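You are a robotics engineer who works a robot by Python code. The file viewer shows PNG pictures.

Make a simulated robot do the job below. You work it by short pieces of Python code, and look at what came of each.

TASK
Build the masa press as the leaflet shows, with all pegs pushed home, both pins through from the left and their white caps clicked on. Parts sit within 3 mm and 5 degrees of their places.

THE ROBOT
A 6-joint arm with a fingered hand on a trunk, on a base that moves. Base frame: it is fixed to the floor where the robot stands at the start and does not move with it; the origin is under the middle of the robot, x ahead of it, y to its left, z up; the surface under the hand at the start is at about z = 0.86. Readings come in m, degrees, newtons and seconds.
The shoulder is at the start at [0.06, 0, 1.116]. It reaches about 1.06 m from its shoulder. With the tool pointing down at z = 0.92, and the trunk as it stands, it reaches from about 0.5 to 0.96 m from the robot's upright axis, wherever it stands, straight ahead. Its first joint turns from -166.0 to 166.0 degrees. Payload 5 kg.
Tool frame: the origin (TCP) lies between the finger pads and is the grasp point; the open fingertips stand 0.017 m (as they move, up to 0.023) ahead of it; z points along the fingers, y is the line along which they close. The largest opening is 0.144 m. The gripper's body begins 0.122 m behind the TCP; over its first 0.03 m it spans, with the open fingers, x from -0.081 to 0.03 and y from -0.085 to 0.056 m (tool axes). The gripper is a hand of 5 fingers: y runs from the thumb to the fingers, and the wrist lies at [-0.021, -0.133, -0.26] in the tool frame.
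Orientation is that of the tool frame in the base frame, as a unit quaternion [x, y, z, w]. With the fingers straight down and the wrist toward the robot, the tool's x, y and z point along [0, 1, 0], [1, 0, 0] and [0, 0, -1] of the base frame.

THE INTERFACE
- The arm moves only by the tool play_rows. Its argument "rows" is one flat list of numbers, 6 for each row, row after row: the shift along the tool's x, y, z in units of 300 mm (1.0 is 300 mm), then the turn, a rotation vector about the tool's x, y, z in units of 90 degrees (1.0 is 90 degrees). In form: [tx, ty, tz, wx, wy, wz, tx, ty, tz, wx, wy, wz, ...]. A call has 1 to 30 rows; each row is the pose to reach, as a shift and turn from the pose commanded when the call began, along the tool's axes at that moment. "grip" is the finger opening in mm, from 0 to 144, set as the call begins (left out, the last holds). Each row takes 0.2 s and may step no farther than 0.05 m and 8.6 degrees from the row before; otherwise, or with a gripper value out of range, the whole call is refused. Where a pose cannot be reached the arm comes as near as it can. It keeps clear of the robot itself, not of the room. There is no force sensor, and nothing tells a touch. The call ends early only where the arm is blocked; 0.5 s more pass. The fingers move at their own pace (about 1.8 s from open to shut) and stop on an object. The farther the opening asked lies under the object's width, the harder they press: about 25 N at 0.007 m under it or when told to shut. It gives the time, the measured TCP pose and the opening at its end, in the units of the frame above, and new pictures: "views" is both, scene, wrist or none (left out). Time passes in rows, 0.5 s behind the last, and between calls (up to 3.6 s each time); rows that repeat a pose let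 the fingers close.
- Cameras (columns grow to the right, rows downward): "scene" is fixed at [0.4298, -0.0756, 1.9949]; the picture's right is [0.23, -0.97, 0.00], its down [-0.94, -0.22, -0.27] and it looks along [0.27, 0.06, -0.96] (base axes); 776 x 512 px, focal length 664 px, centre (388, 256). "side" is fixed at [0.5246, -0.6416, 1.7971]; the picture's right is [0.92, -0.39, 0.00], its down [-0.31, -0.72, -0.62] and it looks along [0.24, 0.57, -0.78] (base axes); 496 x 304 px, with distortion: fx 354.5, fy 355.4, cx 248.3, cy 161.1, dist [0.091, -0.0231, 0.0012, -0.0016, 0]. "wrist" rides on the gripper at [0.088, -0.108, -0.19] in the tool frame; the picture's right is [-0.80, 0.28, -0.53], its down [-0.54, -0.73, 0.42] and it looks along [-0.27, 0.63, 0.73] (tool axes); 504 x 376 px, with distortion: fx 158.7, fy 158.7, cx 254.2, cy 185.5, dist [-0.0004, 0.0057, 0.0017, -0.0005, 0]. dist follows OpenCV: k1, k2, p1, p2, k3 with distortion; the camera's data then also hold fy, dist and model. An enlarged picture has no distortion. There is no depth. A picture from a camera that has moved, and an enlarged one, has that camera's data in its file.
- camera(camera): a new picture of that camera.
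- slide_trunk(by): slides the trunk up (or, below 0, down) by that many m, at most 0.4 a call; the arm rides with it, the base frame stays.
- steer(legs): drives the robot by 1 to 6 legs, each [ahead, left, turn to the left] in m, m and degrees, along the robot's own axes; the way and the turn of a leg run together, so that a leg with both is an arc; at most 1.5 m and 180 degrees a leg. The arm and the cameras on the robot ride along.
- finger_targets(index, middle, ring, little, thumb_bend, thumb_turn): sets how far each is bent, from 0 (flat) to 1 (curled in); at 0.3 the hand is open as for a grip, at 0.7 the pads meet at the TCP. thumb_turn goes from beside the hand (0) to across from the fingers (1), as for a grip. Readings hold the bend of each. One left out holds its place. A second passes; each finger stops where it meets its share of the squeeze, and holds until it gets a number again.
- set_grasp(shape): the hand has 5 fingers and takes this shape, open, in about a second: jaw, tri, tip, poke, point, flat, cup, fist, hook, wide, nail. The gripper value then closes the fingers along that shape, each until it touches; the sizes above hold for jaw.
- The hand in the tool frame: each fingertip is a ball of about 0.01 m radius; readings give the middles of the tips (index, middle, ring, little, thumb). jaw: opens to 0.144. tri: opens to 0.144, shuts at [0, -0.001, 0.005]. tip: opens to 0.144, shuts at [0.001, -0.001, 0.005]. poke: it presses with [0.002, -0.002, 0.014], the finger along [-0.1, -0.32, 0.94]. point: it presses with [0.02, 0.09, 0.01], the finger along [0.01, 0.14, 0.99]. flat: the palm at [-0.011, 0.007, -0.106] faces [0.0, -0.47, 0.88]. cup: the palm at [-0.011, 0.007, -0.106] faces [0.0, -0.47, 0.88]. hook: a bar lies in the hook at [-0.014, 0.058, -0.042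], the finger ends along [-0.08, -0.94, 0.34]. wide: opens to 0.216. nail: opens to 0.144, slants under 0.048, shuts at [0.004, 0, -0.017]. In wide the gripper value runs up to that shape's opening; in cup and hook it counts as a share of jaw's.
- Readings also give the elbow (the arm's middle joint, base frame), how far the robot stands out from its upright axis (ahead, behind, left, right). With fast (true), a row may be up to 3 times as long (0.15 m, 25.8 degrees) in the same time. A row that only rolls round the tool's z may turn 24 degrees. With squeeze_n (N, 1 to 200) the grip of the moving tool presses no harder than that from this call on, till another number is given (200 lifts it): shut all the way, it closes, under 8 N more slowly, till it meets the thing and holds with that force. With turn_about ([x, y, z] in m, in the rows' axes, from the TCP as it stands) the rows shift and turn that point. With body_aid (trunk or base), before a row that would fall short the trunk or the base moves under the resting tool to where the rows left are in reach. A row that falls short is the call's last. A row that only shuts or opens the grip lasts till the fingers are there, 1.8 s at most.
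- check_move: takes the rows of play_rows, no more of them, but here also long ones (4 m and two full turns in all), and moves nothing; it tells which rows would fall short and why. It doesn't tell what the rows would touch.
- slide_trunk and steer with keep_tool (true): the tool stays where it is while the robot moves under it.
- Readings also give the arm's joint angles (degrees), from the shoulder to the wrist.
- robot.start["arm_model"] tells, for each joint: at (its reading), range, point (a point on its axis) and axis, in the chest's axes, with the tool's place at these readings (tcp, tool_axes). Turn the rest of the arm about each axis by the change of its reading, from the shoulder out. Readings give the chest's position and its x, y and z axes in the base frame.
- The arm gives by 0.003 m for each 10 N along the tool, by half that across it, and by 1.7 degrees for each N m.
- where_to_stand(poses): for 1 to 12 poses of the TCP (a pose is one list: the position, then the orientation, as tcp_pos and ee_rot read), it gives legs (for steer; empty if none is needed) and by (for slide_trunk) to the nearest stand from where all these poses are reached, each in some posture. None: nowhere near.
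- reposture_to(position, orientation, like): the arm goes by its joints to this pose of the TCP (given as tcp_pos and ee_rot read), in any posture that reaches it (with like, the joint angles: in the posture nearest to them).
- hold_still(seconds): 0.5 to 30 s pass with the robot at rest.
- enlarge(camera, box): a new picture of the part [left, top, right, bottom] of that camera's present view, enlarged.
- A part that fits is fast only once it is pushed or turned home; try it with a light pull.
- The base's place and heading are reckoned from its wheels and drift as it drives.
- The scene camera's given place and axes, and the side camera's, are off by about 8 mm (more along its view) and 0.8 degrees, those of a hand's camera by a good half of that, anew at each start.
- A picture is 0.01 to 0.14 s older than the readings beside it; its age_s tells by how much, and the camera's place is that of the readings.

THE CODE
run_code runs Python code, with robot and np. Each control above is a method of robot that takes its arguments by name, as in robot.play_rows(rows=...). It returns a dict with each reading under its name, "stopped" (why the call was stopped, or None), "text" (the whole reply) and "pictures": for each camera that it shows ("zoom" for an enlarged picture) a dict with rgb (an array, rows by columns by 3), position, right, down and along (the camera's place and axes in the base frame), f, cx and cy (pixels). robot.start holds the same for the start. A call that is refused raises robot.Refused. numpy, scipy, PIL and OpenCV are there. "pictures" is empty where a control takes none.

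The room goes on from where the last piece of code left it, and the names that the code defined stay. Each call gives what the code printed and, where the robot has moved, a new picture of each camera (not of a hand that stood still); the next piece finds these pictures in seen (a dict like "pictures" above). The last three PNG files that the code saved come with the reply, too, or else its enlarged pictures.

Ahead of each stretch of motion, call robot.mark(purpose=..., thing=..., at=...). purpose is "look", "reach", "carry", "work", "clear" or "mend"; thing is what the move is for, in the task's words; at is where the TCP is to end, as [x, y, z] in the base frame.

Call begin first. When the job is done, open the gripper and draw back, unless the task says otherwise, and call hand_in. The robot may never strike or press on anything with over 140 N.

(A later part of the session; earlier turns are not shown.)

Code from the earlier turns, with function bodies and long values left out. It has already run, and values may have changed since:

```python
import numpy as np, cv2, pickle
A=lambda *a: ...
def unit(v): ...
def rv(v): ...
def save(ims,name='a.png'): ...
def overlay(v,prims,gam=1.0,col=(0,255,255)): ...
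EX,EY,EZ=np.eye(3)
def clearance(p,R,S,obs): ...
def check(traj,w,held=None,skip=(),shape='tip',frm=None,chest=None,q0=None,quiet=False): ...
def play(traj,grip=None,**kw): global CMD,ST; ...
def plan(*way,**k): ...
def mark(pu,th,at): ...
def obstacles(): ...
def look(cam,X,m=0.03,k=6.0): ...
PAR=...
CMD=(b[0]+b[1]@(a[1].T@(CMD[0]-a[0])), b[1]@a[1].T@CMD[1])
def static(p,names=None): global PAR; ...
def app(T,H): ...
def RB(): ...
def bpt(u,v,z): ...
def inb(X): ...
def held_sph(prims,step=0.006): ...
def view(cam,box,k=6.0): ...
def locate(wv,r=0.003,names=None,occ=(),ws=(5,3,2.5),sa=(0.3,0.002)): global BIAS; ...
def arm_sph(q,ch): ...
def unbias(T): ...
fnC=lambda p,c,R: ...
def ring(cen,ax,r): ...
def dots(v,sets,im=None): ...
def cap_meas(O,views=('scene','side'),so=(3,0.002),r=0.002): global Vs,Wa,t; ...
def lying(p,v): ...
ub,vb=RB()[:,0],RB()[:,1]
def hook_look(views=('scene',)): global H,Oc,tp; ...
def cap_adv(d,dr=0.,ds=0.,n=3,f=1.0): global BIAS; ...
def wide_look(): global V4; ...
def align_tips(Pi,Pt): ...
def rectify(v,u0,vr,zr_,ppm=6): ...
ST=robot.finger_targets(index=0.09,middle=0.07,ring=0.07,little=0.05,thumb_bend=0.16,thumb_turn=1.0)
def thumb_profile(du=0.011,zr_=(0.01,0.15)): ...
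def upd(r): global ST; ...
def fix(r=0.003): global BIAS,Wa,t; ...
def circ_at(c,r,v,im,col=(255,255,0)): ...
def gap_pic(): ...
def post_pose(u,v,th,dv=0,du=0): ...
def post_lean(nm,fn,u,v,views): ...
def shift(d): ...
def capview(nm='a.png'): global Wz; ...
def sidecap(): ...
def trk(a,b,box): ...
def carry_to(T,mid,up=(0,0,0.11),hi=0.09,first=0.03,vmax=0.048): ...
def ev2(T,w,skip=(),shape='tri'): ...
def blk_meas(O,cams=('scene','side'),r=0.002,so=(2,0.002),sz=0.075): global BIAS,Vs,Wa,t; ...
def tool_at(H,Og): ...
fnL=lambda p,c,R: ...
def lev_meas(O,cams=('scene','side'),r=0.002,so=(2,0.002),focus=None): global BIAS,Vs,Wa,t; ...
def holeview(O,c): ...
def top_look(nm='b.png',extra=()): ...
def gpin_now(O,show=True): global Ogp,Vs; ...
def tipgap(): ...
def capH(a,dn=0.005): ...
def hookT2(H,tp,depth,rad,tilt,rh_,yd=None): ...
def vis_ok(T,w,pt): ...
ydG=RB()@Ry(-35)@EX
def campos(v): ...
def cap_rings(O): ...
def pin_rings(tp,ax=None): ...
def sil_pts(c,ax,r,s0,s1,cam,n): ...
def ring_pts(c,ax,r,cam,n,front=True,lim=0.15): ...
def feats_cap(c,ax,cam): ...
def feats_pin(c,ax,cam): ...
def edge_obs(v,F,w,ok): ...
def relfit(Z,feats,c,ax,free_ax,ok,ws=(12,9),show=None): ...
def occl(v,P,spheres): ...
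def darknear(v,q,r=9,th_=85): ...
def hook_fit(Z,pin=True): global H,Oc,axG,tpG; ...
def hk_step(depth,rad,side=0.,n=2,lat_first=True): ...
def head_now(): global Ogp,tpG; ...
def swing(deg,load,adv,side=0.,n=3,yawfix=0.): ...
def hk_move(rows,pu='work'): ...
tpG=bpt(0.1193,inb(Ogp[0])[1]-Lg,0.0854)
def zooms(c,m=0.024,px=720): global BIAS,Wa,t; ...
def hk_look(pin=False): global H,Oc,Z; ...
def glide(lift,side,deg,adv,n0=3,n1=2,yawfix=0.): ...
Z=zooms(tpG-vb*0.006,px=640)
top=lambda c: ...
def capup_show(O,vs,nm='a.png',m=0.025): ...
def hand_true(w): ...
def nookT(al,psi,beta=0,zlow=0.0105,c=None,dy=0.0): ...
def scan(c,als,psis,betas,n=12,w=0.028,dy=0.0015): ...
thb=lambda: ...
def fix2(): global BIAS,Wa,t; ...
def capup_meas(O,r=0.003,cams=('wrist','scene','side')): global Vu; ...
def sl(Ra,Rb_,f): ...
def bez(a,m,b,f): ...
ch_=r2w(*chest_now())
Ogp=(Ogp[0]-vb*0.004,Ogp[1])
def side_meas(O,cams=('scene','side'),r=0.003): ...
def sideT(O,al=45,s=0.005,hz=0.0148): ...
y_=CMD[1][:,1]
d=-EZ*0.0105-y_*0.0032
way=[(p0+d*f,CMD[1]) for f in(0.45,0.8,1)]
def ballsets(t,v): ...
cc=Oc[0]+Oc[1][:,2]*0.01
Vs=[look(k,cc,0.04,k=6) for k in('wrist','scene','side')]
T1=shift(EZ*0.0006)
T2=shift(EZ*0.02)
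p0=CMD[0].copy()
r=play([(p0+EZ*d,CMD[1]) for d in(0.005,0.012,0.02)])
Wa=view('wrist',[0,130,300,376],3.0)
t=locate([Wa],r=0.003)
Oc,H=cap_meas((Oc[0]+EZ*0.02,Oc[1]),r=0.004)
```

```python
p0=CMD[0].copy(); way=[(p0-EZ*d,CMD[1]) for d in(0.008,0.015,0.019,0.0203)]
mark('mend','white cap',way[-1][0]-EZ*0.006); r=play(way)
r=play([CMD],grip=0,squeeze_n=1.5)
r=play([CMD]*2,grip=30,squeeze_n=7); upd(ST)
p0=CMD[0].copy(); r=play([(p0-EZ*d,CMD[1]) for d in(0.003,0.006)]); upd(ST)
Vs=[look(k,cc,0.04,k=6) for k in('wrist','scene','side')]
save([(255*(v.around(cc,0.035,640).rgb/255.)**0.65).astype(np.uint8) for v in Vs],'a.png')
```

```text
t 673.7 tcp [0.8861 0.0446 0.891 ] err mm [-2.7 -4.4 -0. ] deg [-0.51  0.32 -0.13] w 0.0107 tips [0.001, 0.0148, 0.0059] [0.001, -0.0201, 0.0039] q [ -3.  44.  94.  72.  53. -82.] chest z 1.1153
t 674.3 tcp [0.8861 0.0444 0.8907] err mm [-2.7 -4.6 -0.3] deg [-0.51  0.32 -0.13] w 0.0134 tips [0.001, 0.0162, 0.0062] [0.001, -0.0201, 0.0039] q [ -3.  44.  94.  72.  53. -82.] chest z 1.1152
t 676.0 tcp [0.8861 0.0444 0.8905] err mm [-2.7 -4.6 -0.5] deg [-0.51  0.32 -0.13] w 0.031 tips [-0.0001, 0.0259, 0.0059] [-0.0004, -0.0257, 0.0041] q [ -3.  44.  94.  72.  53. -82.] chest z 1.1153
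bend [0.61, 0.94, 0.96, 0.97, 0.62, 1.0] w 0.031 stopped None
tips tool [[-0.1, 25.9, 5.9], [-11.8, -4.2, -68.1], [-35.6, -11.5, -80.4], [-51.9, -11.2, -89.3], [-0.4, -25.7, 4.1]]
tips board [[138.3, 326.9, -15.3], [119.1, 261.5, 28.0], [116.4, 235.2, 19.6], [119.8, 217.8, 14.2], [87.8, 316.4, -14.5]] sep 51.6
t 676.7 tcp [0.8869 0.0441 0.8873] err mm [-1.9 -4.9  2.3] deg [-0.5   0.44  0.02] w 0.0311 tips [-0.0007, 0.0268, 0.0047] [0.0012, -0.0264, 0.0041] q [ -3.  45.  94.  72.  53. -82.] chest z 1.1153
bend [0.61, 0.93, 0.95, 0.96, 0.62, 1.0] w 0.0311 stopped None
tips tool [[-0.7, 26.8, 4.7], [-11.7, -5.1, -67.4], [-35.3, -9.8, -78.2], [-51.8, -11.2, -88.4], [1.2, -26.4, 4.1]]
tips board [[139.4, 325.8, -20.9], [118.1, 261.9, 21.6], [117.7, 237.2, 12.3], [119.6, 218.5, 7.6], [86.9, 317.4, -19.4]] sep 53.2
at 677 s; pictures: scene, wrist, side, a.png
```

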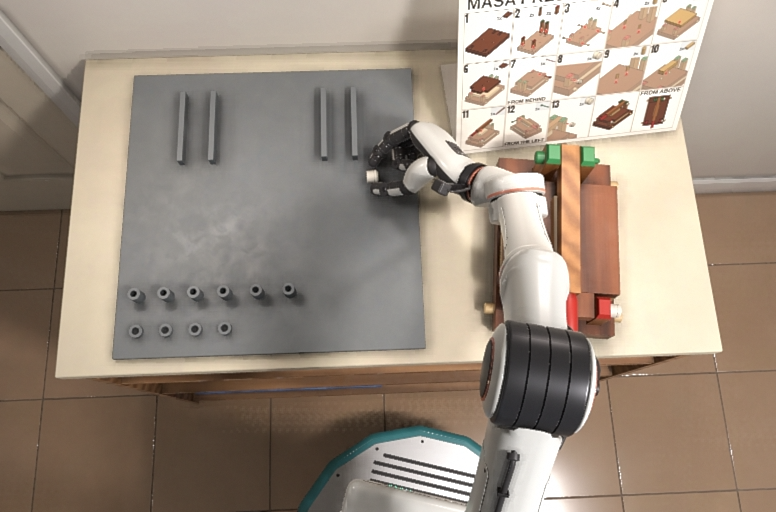

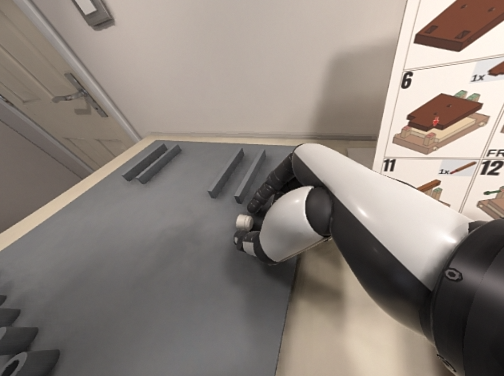

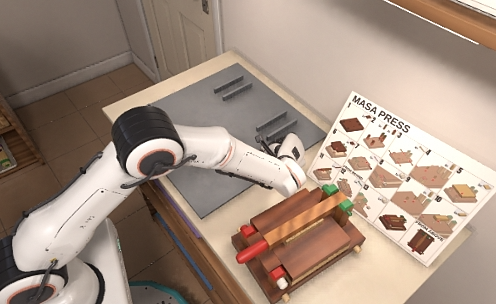

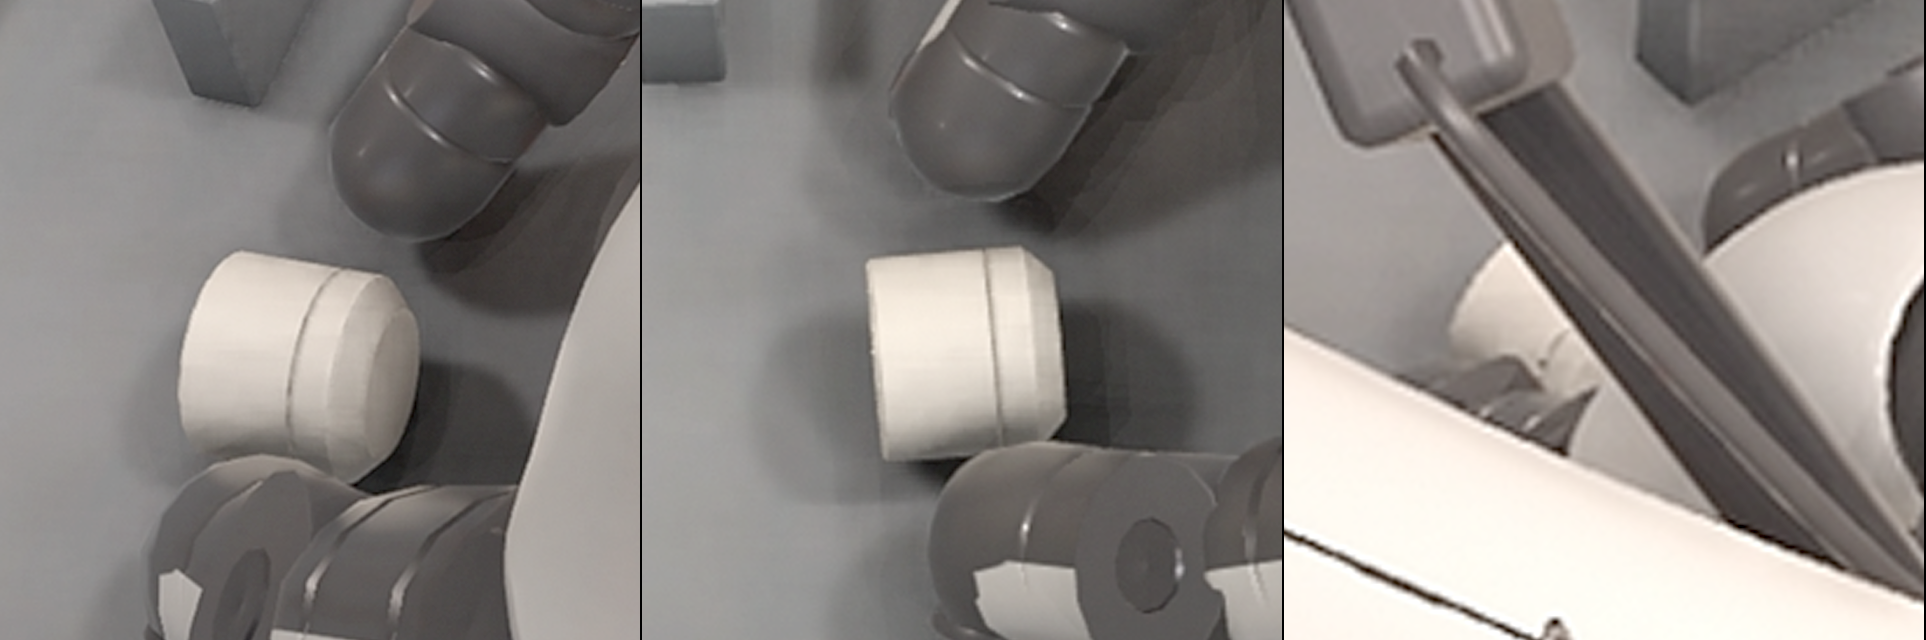

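```python
T1=shift(EZ*0.0017-CMD[1][:,1]*0.0008); mark('mend','white cap',T1[0]); r=play([T1],grip=0,squeeze_n=7); r=play([T1]); upd(ST)
p0=CMD[0].copy(); mark('carry','white cap',p0+EZ*0.022); r=play([(p0+EZ*d,CMD[1]) for d in(0.005,0.013,0.022)]); upd(ST)
Wa=view('wrist',[0,130,300,376],3.0); t=locate([Wa],r=0.003); Oc,H=cap_meas((Oc[0],Oc[1]),r=0.004)
```

```text
t 677.4 tcp [0.8866 0.044  0.887 ] err mm [-1.5 -4.7  0.3] deg [-0.6   0.38 -0.09] w 0.0201 tips [-0.0001, 0.0198, 0.006] [0.0006, -0.0203, 0.0041] q [ -3.  45.  94.  72.  53. -83.] chest z 1.1152
t 678.1 tcp [0.8866 0.0441 0.8869] err mm [-1.5 -4.6  0.2] deg [-0.51  0.32 -0.13] w 0.0214 tips [0.0011, 0.0194, 0.005] [0.0006, -0.0207, 0.003] q [ -3.  45.  94.  72.  53. -83.] chest z 1.1152
bend [0.65, 0.96, 0.98, 0.99, 0.64, 1.0] w 0.0214 stopped None
tips tool [[1.1, 19.4, 5.0], [-12.6, -5.0, -73.2], [-35.3, -9.8, -84.1], [-51.2, -10.7, -93.3], [0.6, -20.7, 3.0]]
tips board [[131.1, 325.8, -18.2], [118.2, 257.1, 26.7], [117.7, 233.0, 18.1], [119.9, 215.4, 13.2], [91.9, 317.1, -17.3]] sep 40.2
t 679.1 tcp [0.8855 0.0431 0.9081] err mm [-2.6 -5.6 -0.6] deg [-0.66  0.3  -0.12] w 0.0187 tips [0.0009, 0.0191, 0.0058] [0.0006, -0.0207, 0.003] q [ -3.  42.  95.  70.  53. -80.] chest z 1.1152
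bend [0.64, 0.97, 0.99, 1.0, 0.65, 1.0] w 0.0187 stopped None
tips tool [[0.9, 19.1, 5.8], [-12.4, -5.2, -75.3], [-36.4, -8.0, -86.6], [-51.6, -9.9, -95.2], [0.6, -20.7, 3.0]]
tips board [[130.7, 326.2, 3.1], [118.3, 255.7, 50.3], [119.9, 230.8, 41.1], [120.9, 213.9, 36.2], [91.9, 317.1, 4.7]] sep 39.9
fit [('wrist', 178, 0.35)]
v1247 adj deg [ 0.26 -0.1  -0.14] mm [ 0.9  2.4 -1.5] | tool-cmd mm [-1.7 -3.3 -2.1] deg [-0.4   0.2  -0.26]
fit [('wrist', 39, 0.19), ('wrist', 0, None)]
v1248 adj deg [0.12 0.08 0.36] mm [ 0.9  0.6 -0.7] | tool-cmd mm [-0.8 -2.7 -2.8] deg [-0.29  0.28  0.1 ]
coarse [-0.7  2.   2. ]
fit [('wrist', 73, 0.28), ('wrist', 31, 0.39), ('scene', 41, 0.31), ('side', 0, None)]
v1248 adj deg [0.07 0.26 0.38] mm [ 1.9  0.3 -0.4] | tool-cmd mm [ 0.2 -2.9 -2.5] deg [-0.33  0.45  0.12]
part d: deg [ 0.44  0.2  -0.65] mm [ 0.7  0.2 -0.9] sd [1.09 2.81 0.46] [0.32 0.12 0.58]
in tool [-4.2 -0.7  2.4] [ 0.662  -0.0118  0.7494] a 41.5 tips [[19.5, 4.0, 5.7], [-18.3, -8.6, 3.8]]
at 679 s; pictures: scene, wrist, side, a.png
```

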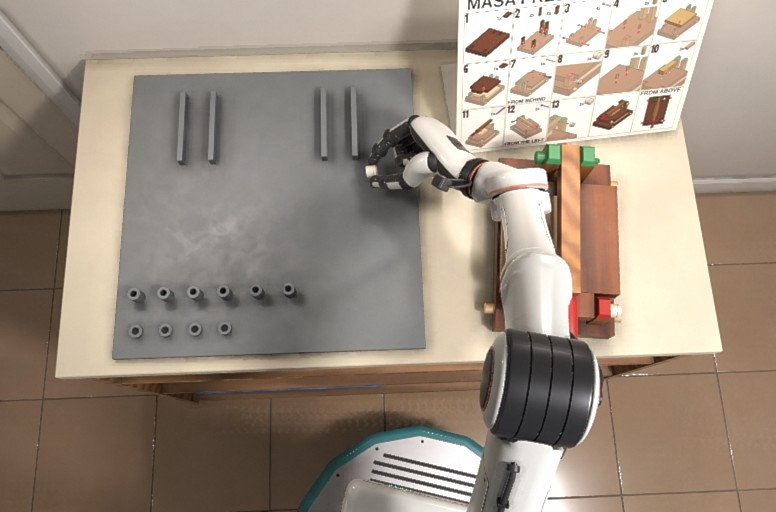

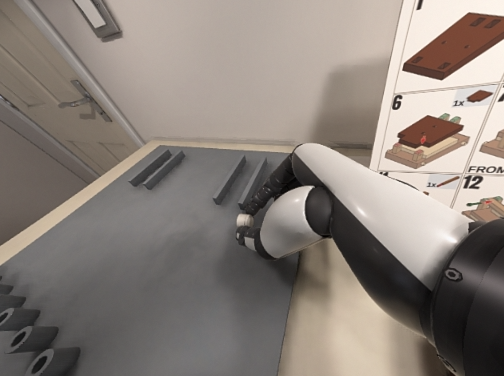

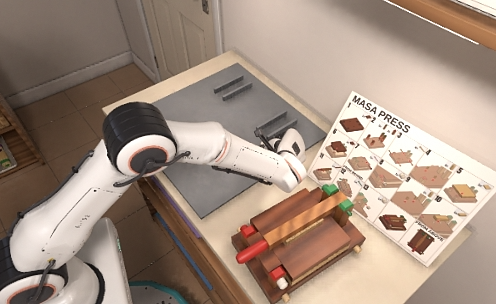

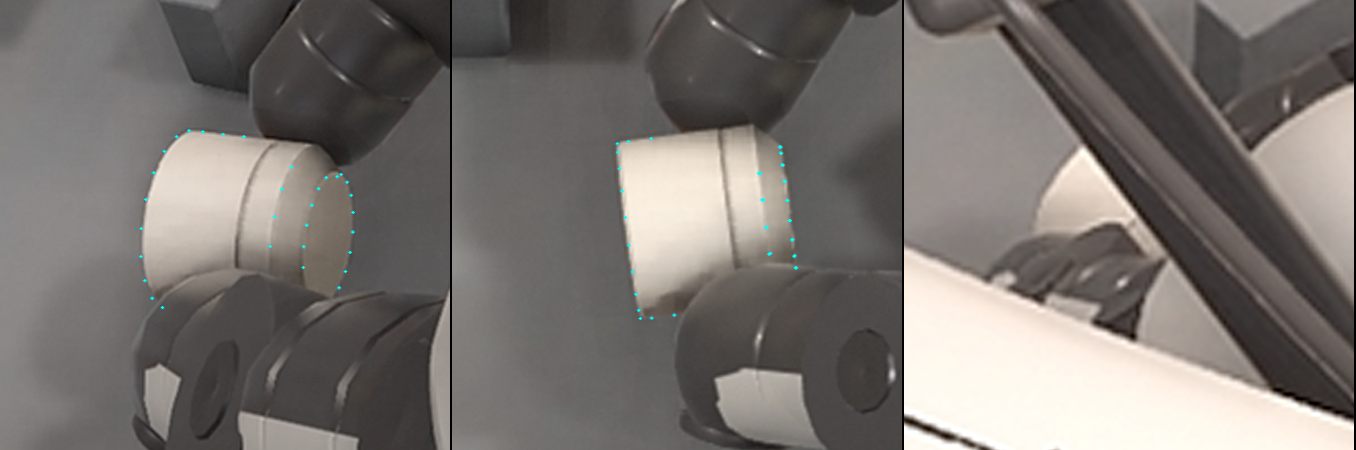

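```python
head_now(); print(inb(tpG)*1e3)
tpG=bpt(0.1198,inb(tpG)[1],0.08593); rh=EZ; kk=-ub
BIAS=(A(-0.0009,-0.0037,0.0037),rv(np.radians(A(-0.55,0.45,0.2))))
Th=unbias(hookT2(H,tpG,-0.009,0.003,18,EZ,ydG)); held=held_sph(fnC(PAR,*H))
a=CMD[0]+EZ*0.10; b=Th[0]-vb*0.02+EZ*0.045; mid=bpt(0.115,0.07,0.175)
way=[(CMD[0]+EZ*0.04,CMD[1])]+[(bez(a,mid,b,f),sl(CMD[1],Th[1],f)) for f in np.linspace(0,1,9)]+[(Th[0]-vb*0.012+EZ*0.012,Th[1]),Th]
tr=plan(*way,vmax=0.045,wmax=7,blend=0.02)
r=check(tr,0.019,held); print(np.round(r[0][::3])); print(min(min(clearance(np.zeros(3),np.eye(3),arm_sph(q,ch_),obstacles()).values()) for q in r[0]))
```

```text
fit [('scene', 66, 0.55)]
part d: deg [-0.   -0.   -0.01] mm [-0.2  0.1 -0.1] sd [0.1 0.1 0.1] [0.18 0.11 0.27]
HEAD v 53.64 tip v -52.36
[119.3    -52.3608  85.4   ]
rows 17 | hand [('pinG', 15, 16), ('postGR', 18, 16), ('mat', 24, 0), ('dpB', 26, 16)] | held [('pinG', 3, 16), ('postGR', 15, 16), ('mat', 26, 0), ('table', 36, 0)] | ik bad [] | q end [  32.   47.   81.   64.   81. -124.] max dq [4. 3. 3. 4. 3. 7.] min|q5| 53.0
[[  -3.   42.   95.   70.   53.  -80.]
 [  -3.   36.   94.   65.   54.  -72.]
 [   6.   30.   94.   58.   61.  -75.]
 [  17.   31.   90.   55.   70.  -88.]
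 [  28.   37.   83.   57.   78. -105.]
 [  33.   46.   79.   62.   82. -121.]]
0.05150808511813368
at 679 s; pictures: b.png
```

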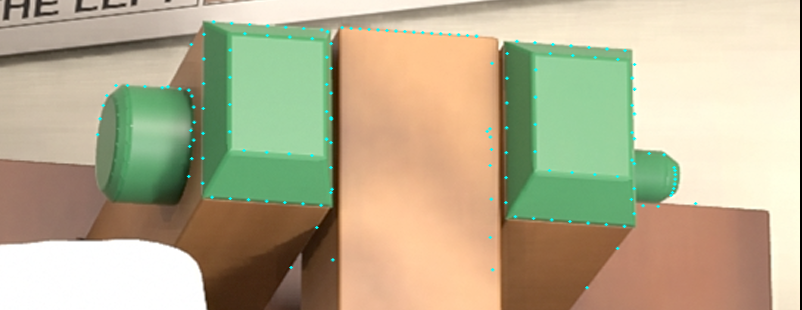

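```python
mark('carry','white cap',tr[-1][0]); r=play(tr); upd(ST)
Wa=view('wrist',[20,120,330,376],3.0); t=locate([Wa],r=0.005); Oc,H=cap_meas(app(t,H),r=0.003); hk_look()
```

```text
t 683.7 tcp [ 0.9558 -0.3449  0.9986] err mm [-1.4 -3.9  3.6] deg [-0.67  0.3  -0.1 ] w 0.0192 tips [0.0011, 0.0197, 0.0059] [0.001, -0.0184, 0.0044] q [  32.   46.   82.   63.   80. -123.] chest z 1.1133
bend [0.64, 0.98, 0.99, 1.0, 0.65, 1.0] w 0.0192 stopped None
tips tool [[1.1, 19.7, 5.9], [-12.4, -3.7, -77.4], [-35.8, -8.1, -87.7], [-51.6, -9.9, -95.2], [1.0, -18.4, 4.4]]
tips board [[135.9, -70.9, 105.4], [90.8, -131.1, 150.3], [92.8, -156.6, 146.5], [95.0, -174.0, 144.9], [103.7, -77.9, 86.3]] sep 38.1
fit [('wrist', 392, 0.36)]
v1255 adj deg [-0.19 -0.27 -0.19] mm [ 1.4 -0.4  0.8] | tool-cmd mm [ 0.5 -4.1  4.5] deg [-0.74  0.18  0.  ]
fit [('wrist', 355, 0.33), ('wrist', 57, 0.71)]
v1256 adj deg [-0.01  0.02 -0.04] mm [-0.1 -0.1  0. ] | tool-cmd mm [ 0.4 -4.2  4.5] deg [-0.76  0.21 -0.04]
coarse [ 1.5  0.5 -0.5]
fit [('wrist', 389, 0.37), ('wrist', 89, 0.8), ('scene', 170, 0.54), ('side', 156, 0.51)]
v1256 adj deg [-0.02  0.01 -0.05] mm [-0.1 -0.1  0. ] | tool-cmd mm [ 0.4 -4.2  4.5] deg [-0.76  0.2  -0.04]
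part d: deg [-0.08 -0.1  -0.24] mm [-0.3  0.   0.2] sd [0.56 2.81 1.  ] [0.12 0.06 0.16]
in tool [-4.5  0.4  3.4] [ 0.6595 -0.0094  0.7516] a 41.3 tips [[19.3, 2.9, 5.4], [-17.0, -8.6, 4.6]]
fit [('wrist', 189, 0.31), ('wrist', 5, 1.05)]
v1260 adj deg [-0.09 -0.16 -0.06] mm [-0.1  0.2 -0.2] | tool-cmd mm [ 0.3 -4.   4.3] deg [-0.84  0.05 -0.1 ]
  n [52, 63, 75] move [-0.08 -0.27  0.53  0.48  0.34] sd [0.05 0.02 0.07 0.15 0.2 ] mad 0.63
tip [119.8  -52.36  85.93] mouth [122.62 -61.85  89.49]
mouth: depth -9.49 radial 3.56 side -2.82 | tilt 18.8 side tilt -1.1 | lead depth -7.83
  n [52, 63, 75] move [ 0.    0.   -0.02 -0.04 -0.05] sd [0.05 0.02 0.07 0.15 0.2 ] mad 0.62
tip [119.8  -52.36  85.93] mouth [122.61 -61.84  89.49]
mouth: depth -9.48 radial 3.56 side -2.81 | tilt 18.7 side tilt -1.1 | lead depth -7.83
at 684 s; pictures: scene, wrist, side, a.png
```

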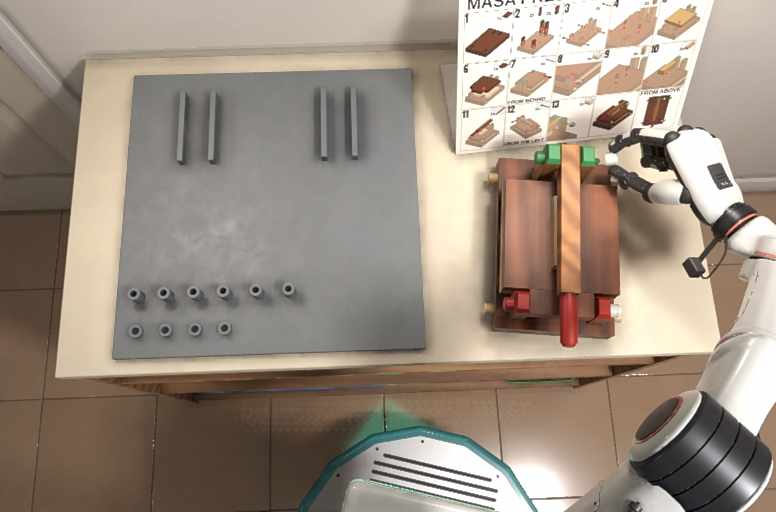

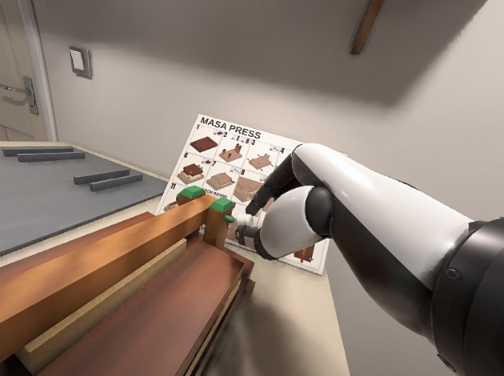

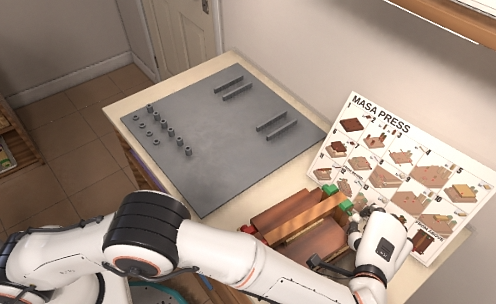

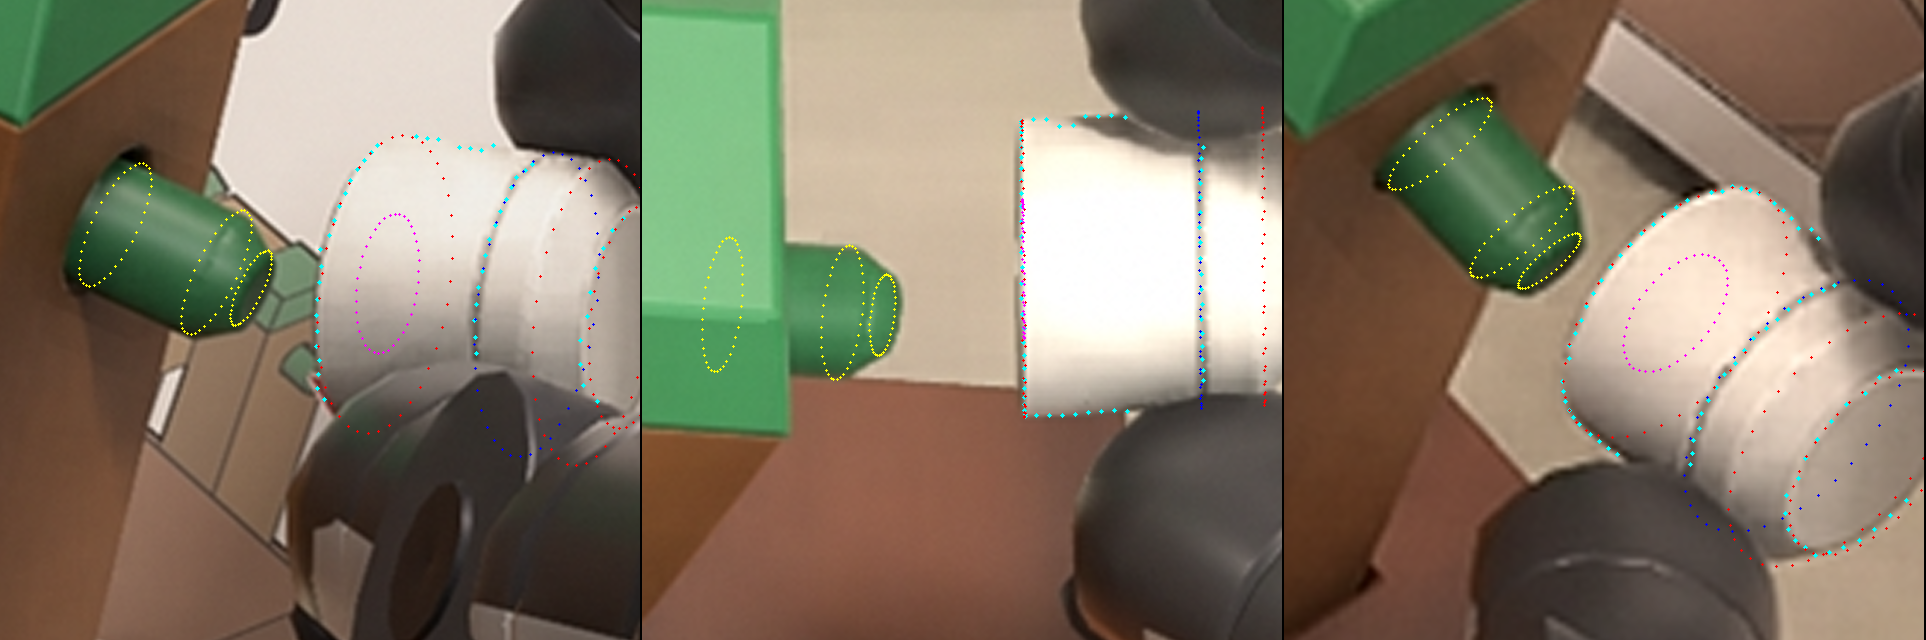

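```python
hook_fit(Z,pin=True); hook_fit(Z,pin=True); print(np.degrees(RB().T@axG))
tipv0=inb(tpG)[1]
```

```text
n [38, 20, 40] move [ 0.2  -0.49 -0.33 -0.69  0.06] sd [0.07 0.03 0.06 0.5  0.3 ] mad 0.38
  n [52, 63, 75] move [ 0.   -0.   -0.    0.01  0.02] sd [0.05 0.02 0.07 0.15 0.2 ] mad 0.64
tip [119.92 -52.87  85.6 ] mouth [122.62 -61.85  89.49]
mouth: depth -8.97 radial 3.89 side -2.69 | tilt 18.7 side tilt -1.1 | lead depth -7.32
  n [38, 20, 40] move [ 0.   -0.    0.   -0.74  0.05] sd [0.07 0.03 0.06 0.5  0.3 ] mad 0.37
  n [52, 63, 75] move [-0.   -0.   -0.    0.01 -0.  ] sd [0.05 0.02 0.07 0.15 0.2 ] mad 0.64
tip [119.93 -52.88  85.6 ] mouth [122.62 -61.84  89.49]
mouth: depth -8.97 radial 3.88 side -2.69 | tilt 18.7 side tilt -1.1 | lead depth -7.32
[-0.7541 57.2908 -0.0518]
at 684 s; pictures: a.png
```

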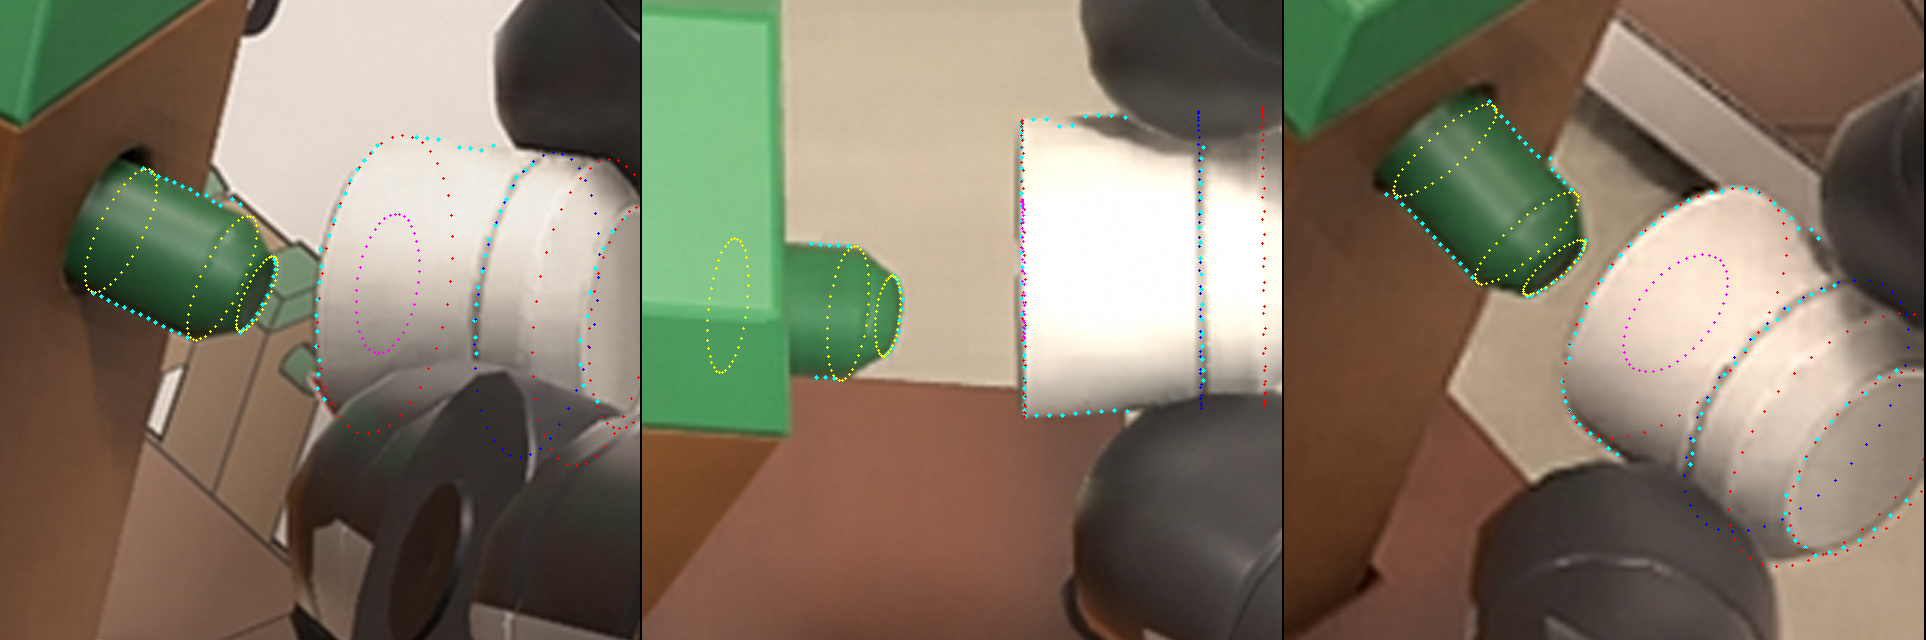

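```python
Lg=inb(Ogp[0])[1]-inb(tpG)[1]; print(Lg)
hk_step(-0.001,0.0008,0.,n=3)
```

```text
0.10651528922300693
t 684.6 tcp [ 0.9521 -0.3377  0.9959] err mm [-1.2 -4.1  4. ] deg [-0.82  0.3  -0.23] w 0.0192 tips [0.0011, 0.0197, 0.0059] [0.001, -0.0184, 0.0044] q [  32.   45.   84.   64.   80. -124.] chest z 1.1132
fit [('wrist', 185, 0.32), ('wrist', 5, 0.86)]
v1264 adj deg [-0.01 -0.03 -0.01] mm [-0.7 -0.6 -0. ] | tool-cmd mm [-0.4 -4.7  4.2] deg [-0.85  0.02 -0.12]
  n [67, 60, 79] move [ 0.22  0.2  -0.42 -0.51 -0.81] sd [0.06 0.03 0.08 0.19 0.24] mad 0.92
tip [119.93 -52.88  85.6 ] mouth [119.17 -54.15  86.21]
mouth: depth -1.27 radial 0.60 side 0.75 | tilt 17.9 side tilt -0.6 | lead depth 0.31
  n [66, 60, 79] move [ 0.01  0.01 -0.02 -0.02 -0.07] sd [0.06 0.04 0.08 0.19 0.24] mad 0.97
tip [119.93 -52.88  85.6 ] mouth [119.17 -54.14  86.21]
mouth: depth -1.26 radial 0.60 side 0.76 | tilt 17.9 side tilt -0.6 | lead depth 0.32
at 685 s; pictures: scene, wrist, side, a.png
```

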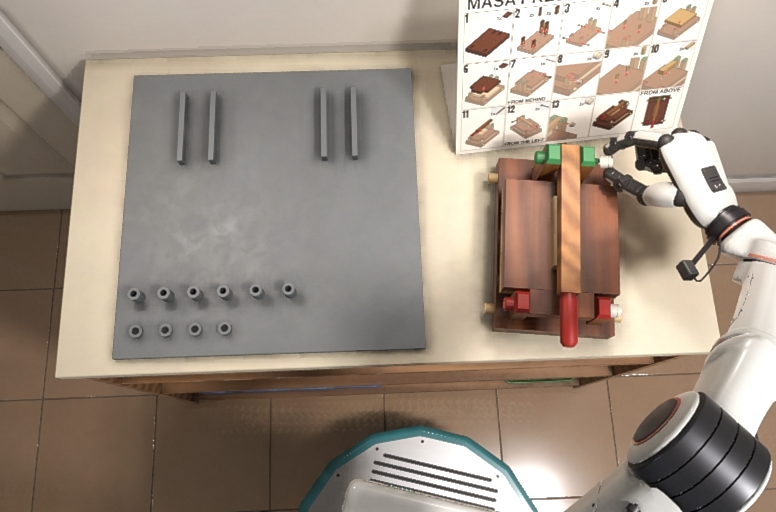

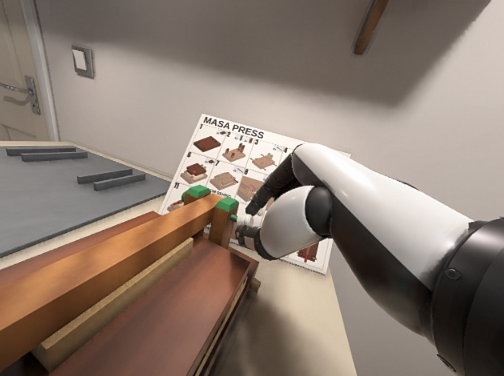

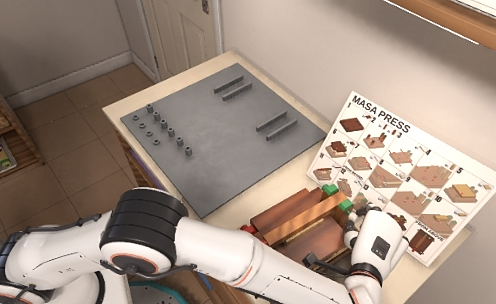

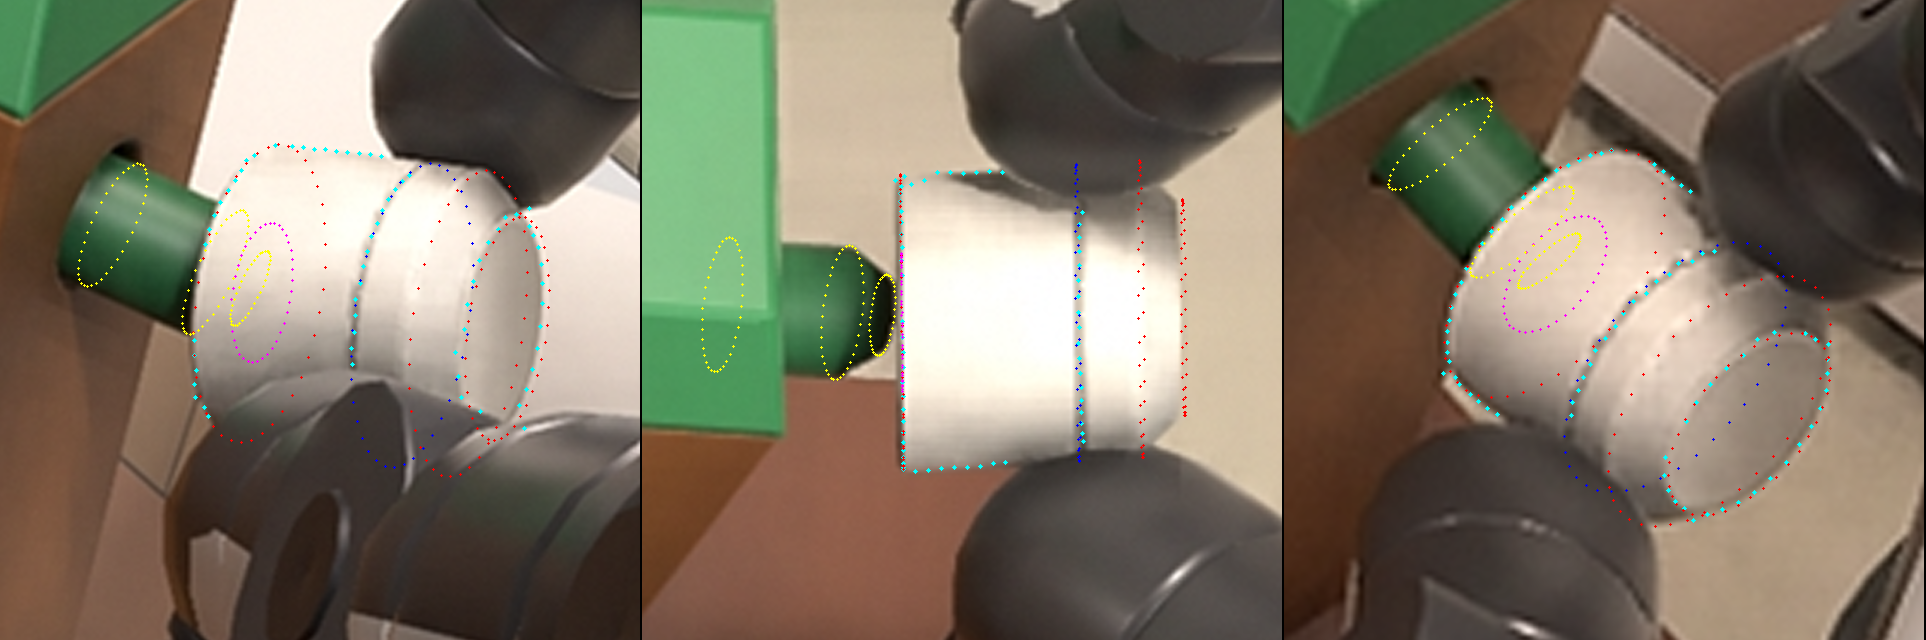

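```python
hk_step(0.0012,0.0007,0.0001,n=2); head_now()
```

```text
t 685.3 tcp [ 0.952  -0.3355  0.9966] err mm [-1.5 -4.4  4.6] deg [-0.82  0.3  -0.23] w 0.0192 tips [0.0011, 0.0197, 0.0059] [0.001, -0.0184, 0.0044] q [  32.   45.   84.   64.   80. -125.] chest z 1.1133
fit [('wrist', 184, 0.28), ('wrist', 4, 0.5)]
v1268 adj deg [0.   0.01 0.01] mm [-0.3 -0.1 -0.6] | tool-cmd mm [-0.7 -4.7  3.6] deg [-0.84  0.03 -0.1 ]
  n [61, 56, 79] move [-0.01 -0.12  0.15  0.06  0.09] sd [0.07 0.04 0.11 0.23 0.29] mad 1.02
tip [119.93 -52.88  85.6 ] mouth [119.52 -51.82  85.83]
mouth: depth 1.06 radial 0.23 side 0.41 | tilt 17.9 side tilt -0.6 | lead depth 2.65
  n [61, 56, 79] move [ 0.01  0.01 -0.02 -0.04 -0.09] sd [0.07 0.04 0.11 0.23 0.29] mad 0.98
tip [119.93 -52.88  85.6 ] mouth [119.51 -51.8   85.84]
mouth: depth 1.08 radial 0.24 side 0.41 | tilt 17.8 side tilt -0.6 | lead depth 2.66
fit [('scene', 89, 0.52)]
part d: deg [-0.01 -0.   -0.  ] mm [ 0.1  0.2 -0. ] sd [0.1 0.1 0.1] [0.16 0.09 0.27]
HEAD v 53.60 tip v -52.91
at 685 s; pictures: scene, wrist, side, a.png, b.png
```

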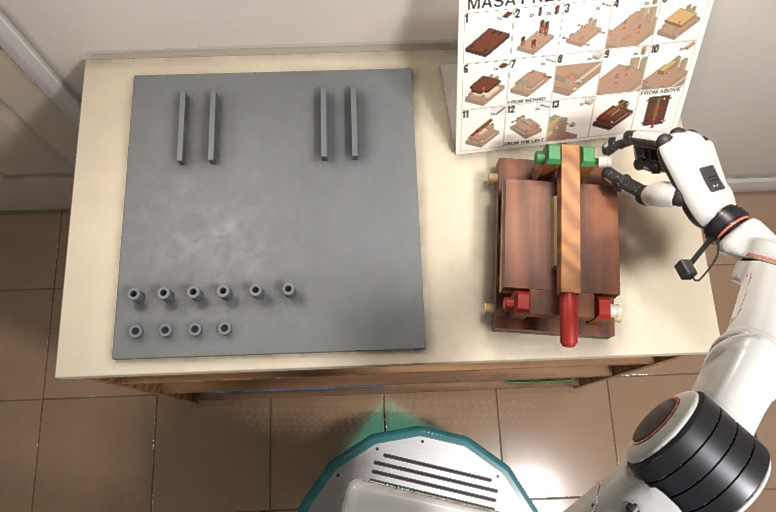

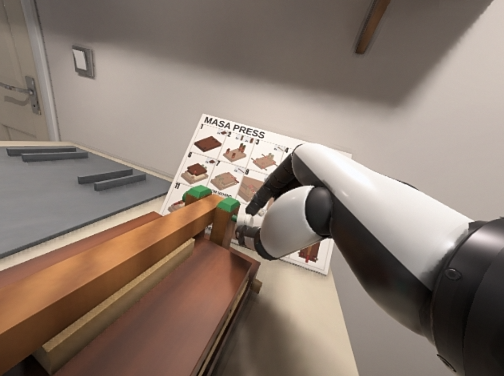

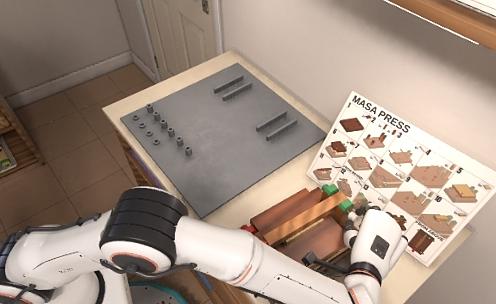

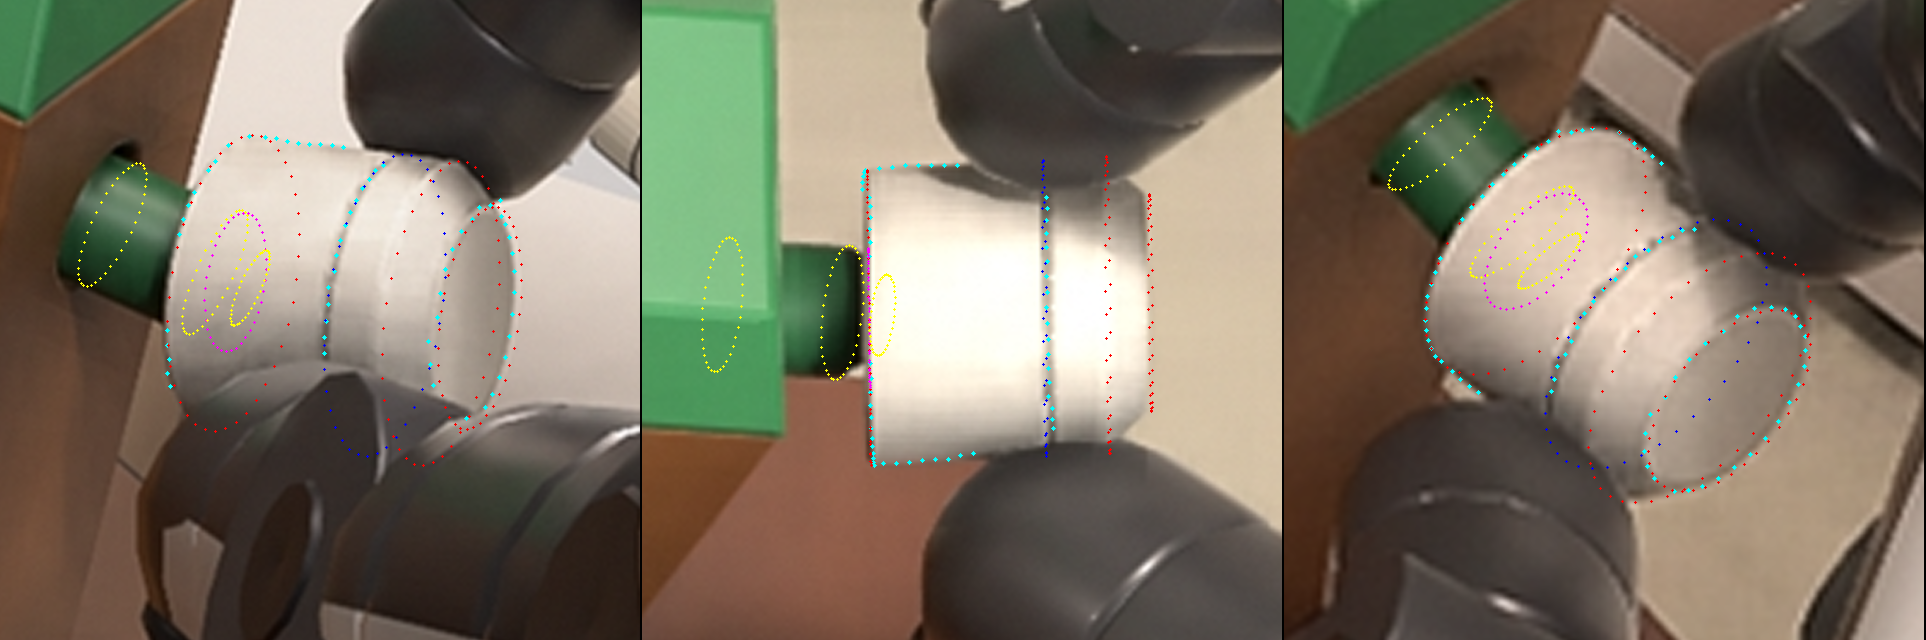

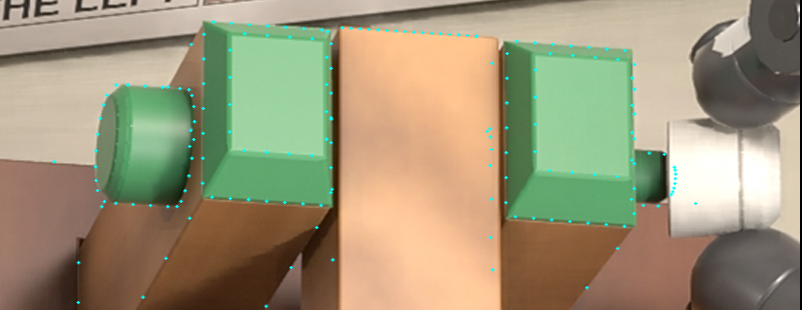

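```python
hk_move([(0.0002,0.0006,-0.00045),(0.0009,0.0006,-0.00045),(0.0017,0.0006,-0.00045)])
```

```text
t 686.2 tcp [ 0.9531 -0.3319  0.9958] err mm [-0.6 -2.6  3.2] deg [-0.82  0.3  -0.23] w 0.0192 tips [0.0011, 0.0197, 0.0059] [0.001, -0.0184, 0.0044] q [  31.   45.   84.   65.   79. -124.] chest z 1.1133
fit [('scene', 89, 0.52)]
part d: deg [-0.01 -0.   -0.  ] mm [-0.1  0.1 -0.1] sd [0.1 0.1 0.1] [0.16 0.09 0.27]
HEAD v 54.10 tip v -52.42
fit [('wrist', 186, 0.32), ('wrist', 4, 0.84)]
v1278 adj deg [-0.01 -0.01 -0.01] mm [0.5 1.2 0.1] | tool-cmd mm [-0.2 -3.5  3.7] deg [-0.85  0.02 -0.11]
  n [66, 52, 80] move [ 0.13  0.09  0.   -0.75  0.15] sd [0.07 0.04 0.08 0.23 0.26] mad 1.19
tip [119.93 -52.42  85.6 ] mouth [120.5  -48.94  86.49]
mouth: depth 3.48 radial 0.88 side -0.57 | tilt 18.0 side tilt 0.2 | lead depth 5.07
  n [65, 52, 82] move [-0.01 -0.    0.    0.02 -0.01] sd [0.07 0.04 0.08 0.23 0.26] mad 1.19
tip [119.93 -52.42  85.6 ] mouth [120.49 -48.94  86.49]
mouth: depth 3.48 radial 0.89 side -0.57 | tilt 18.0 side tilt 0.2 | lead depth 5.07
at 686 s; pictures: scene, wrist, side, b.png, a.png
```

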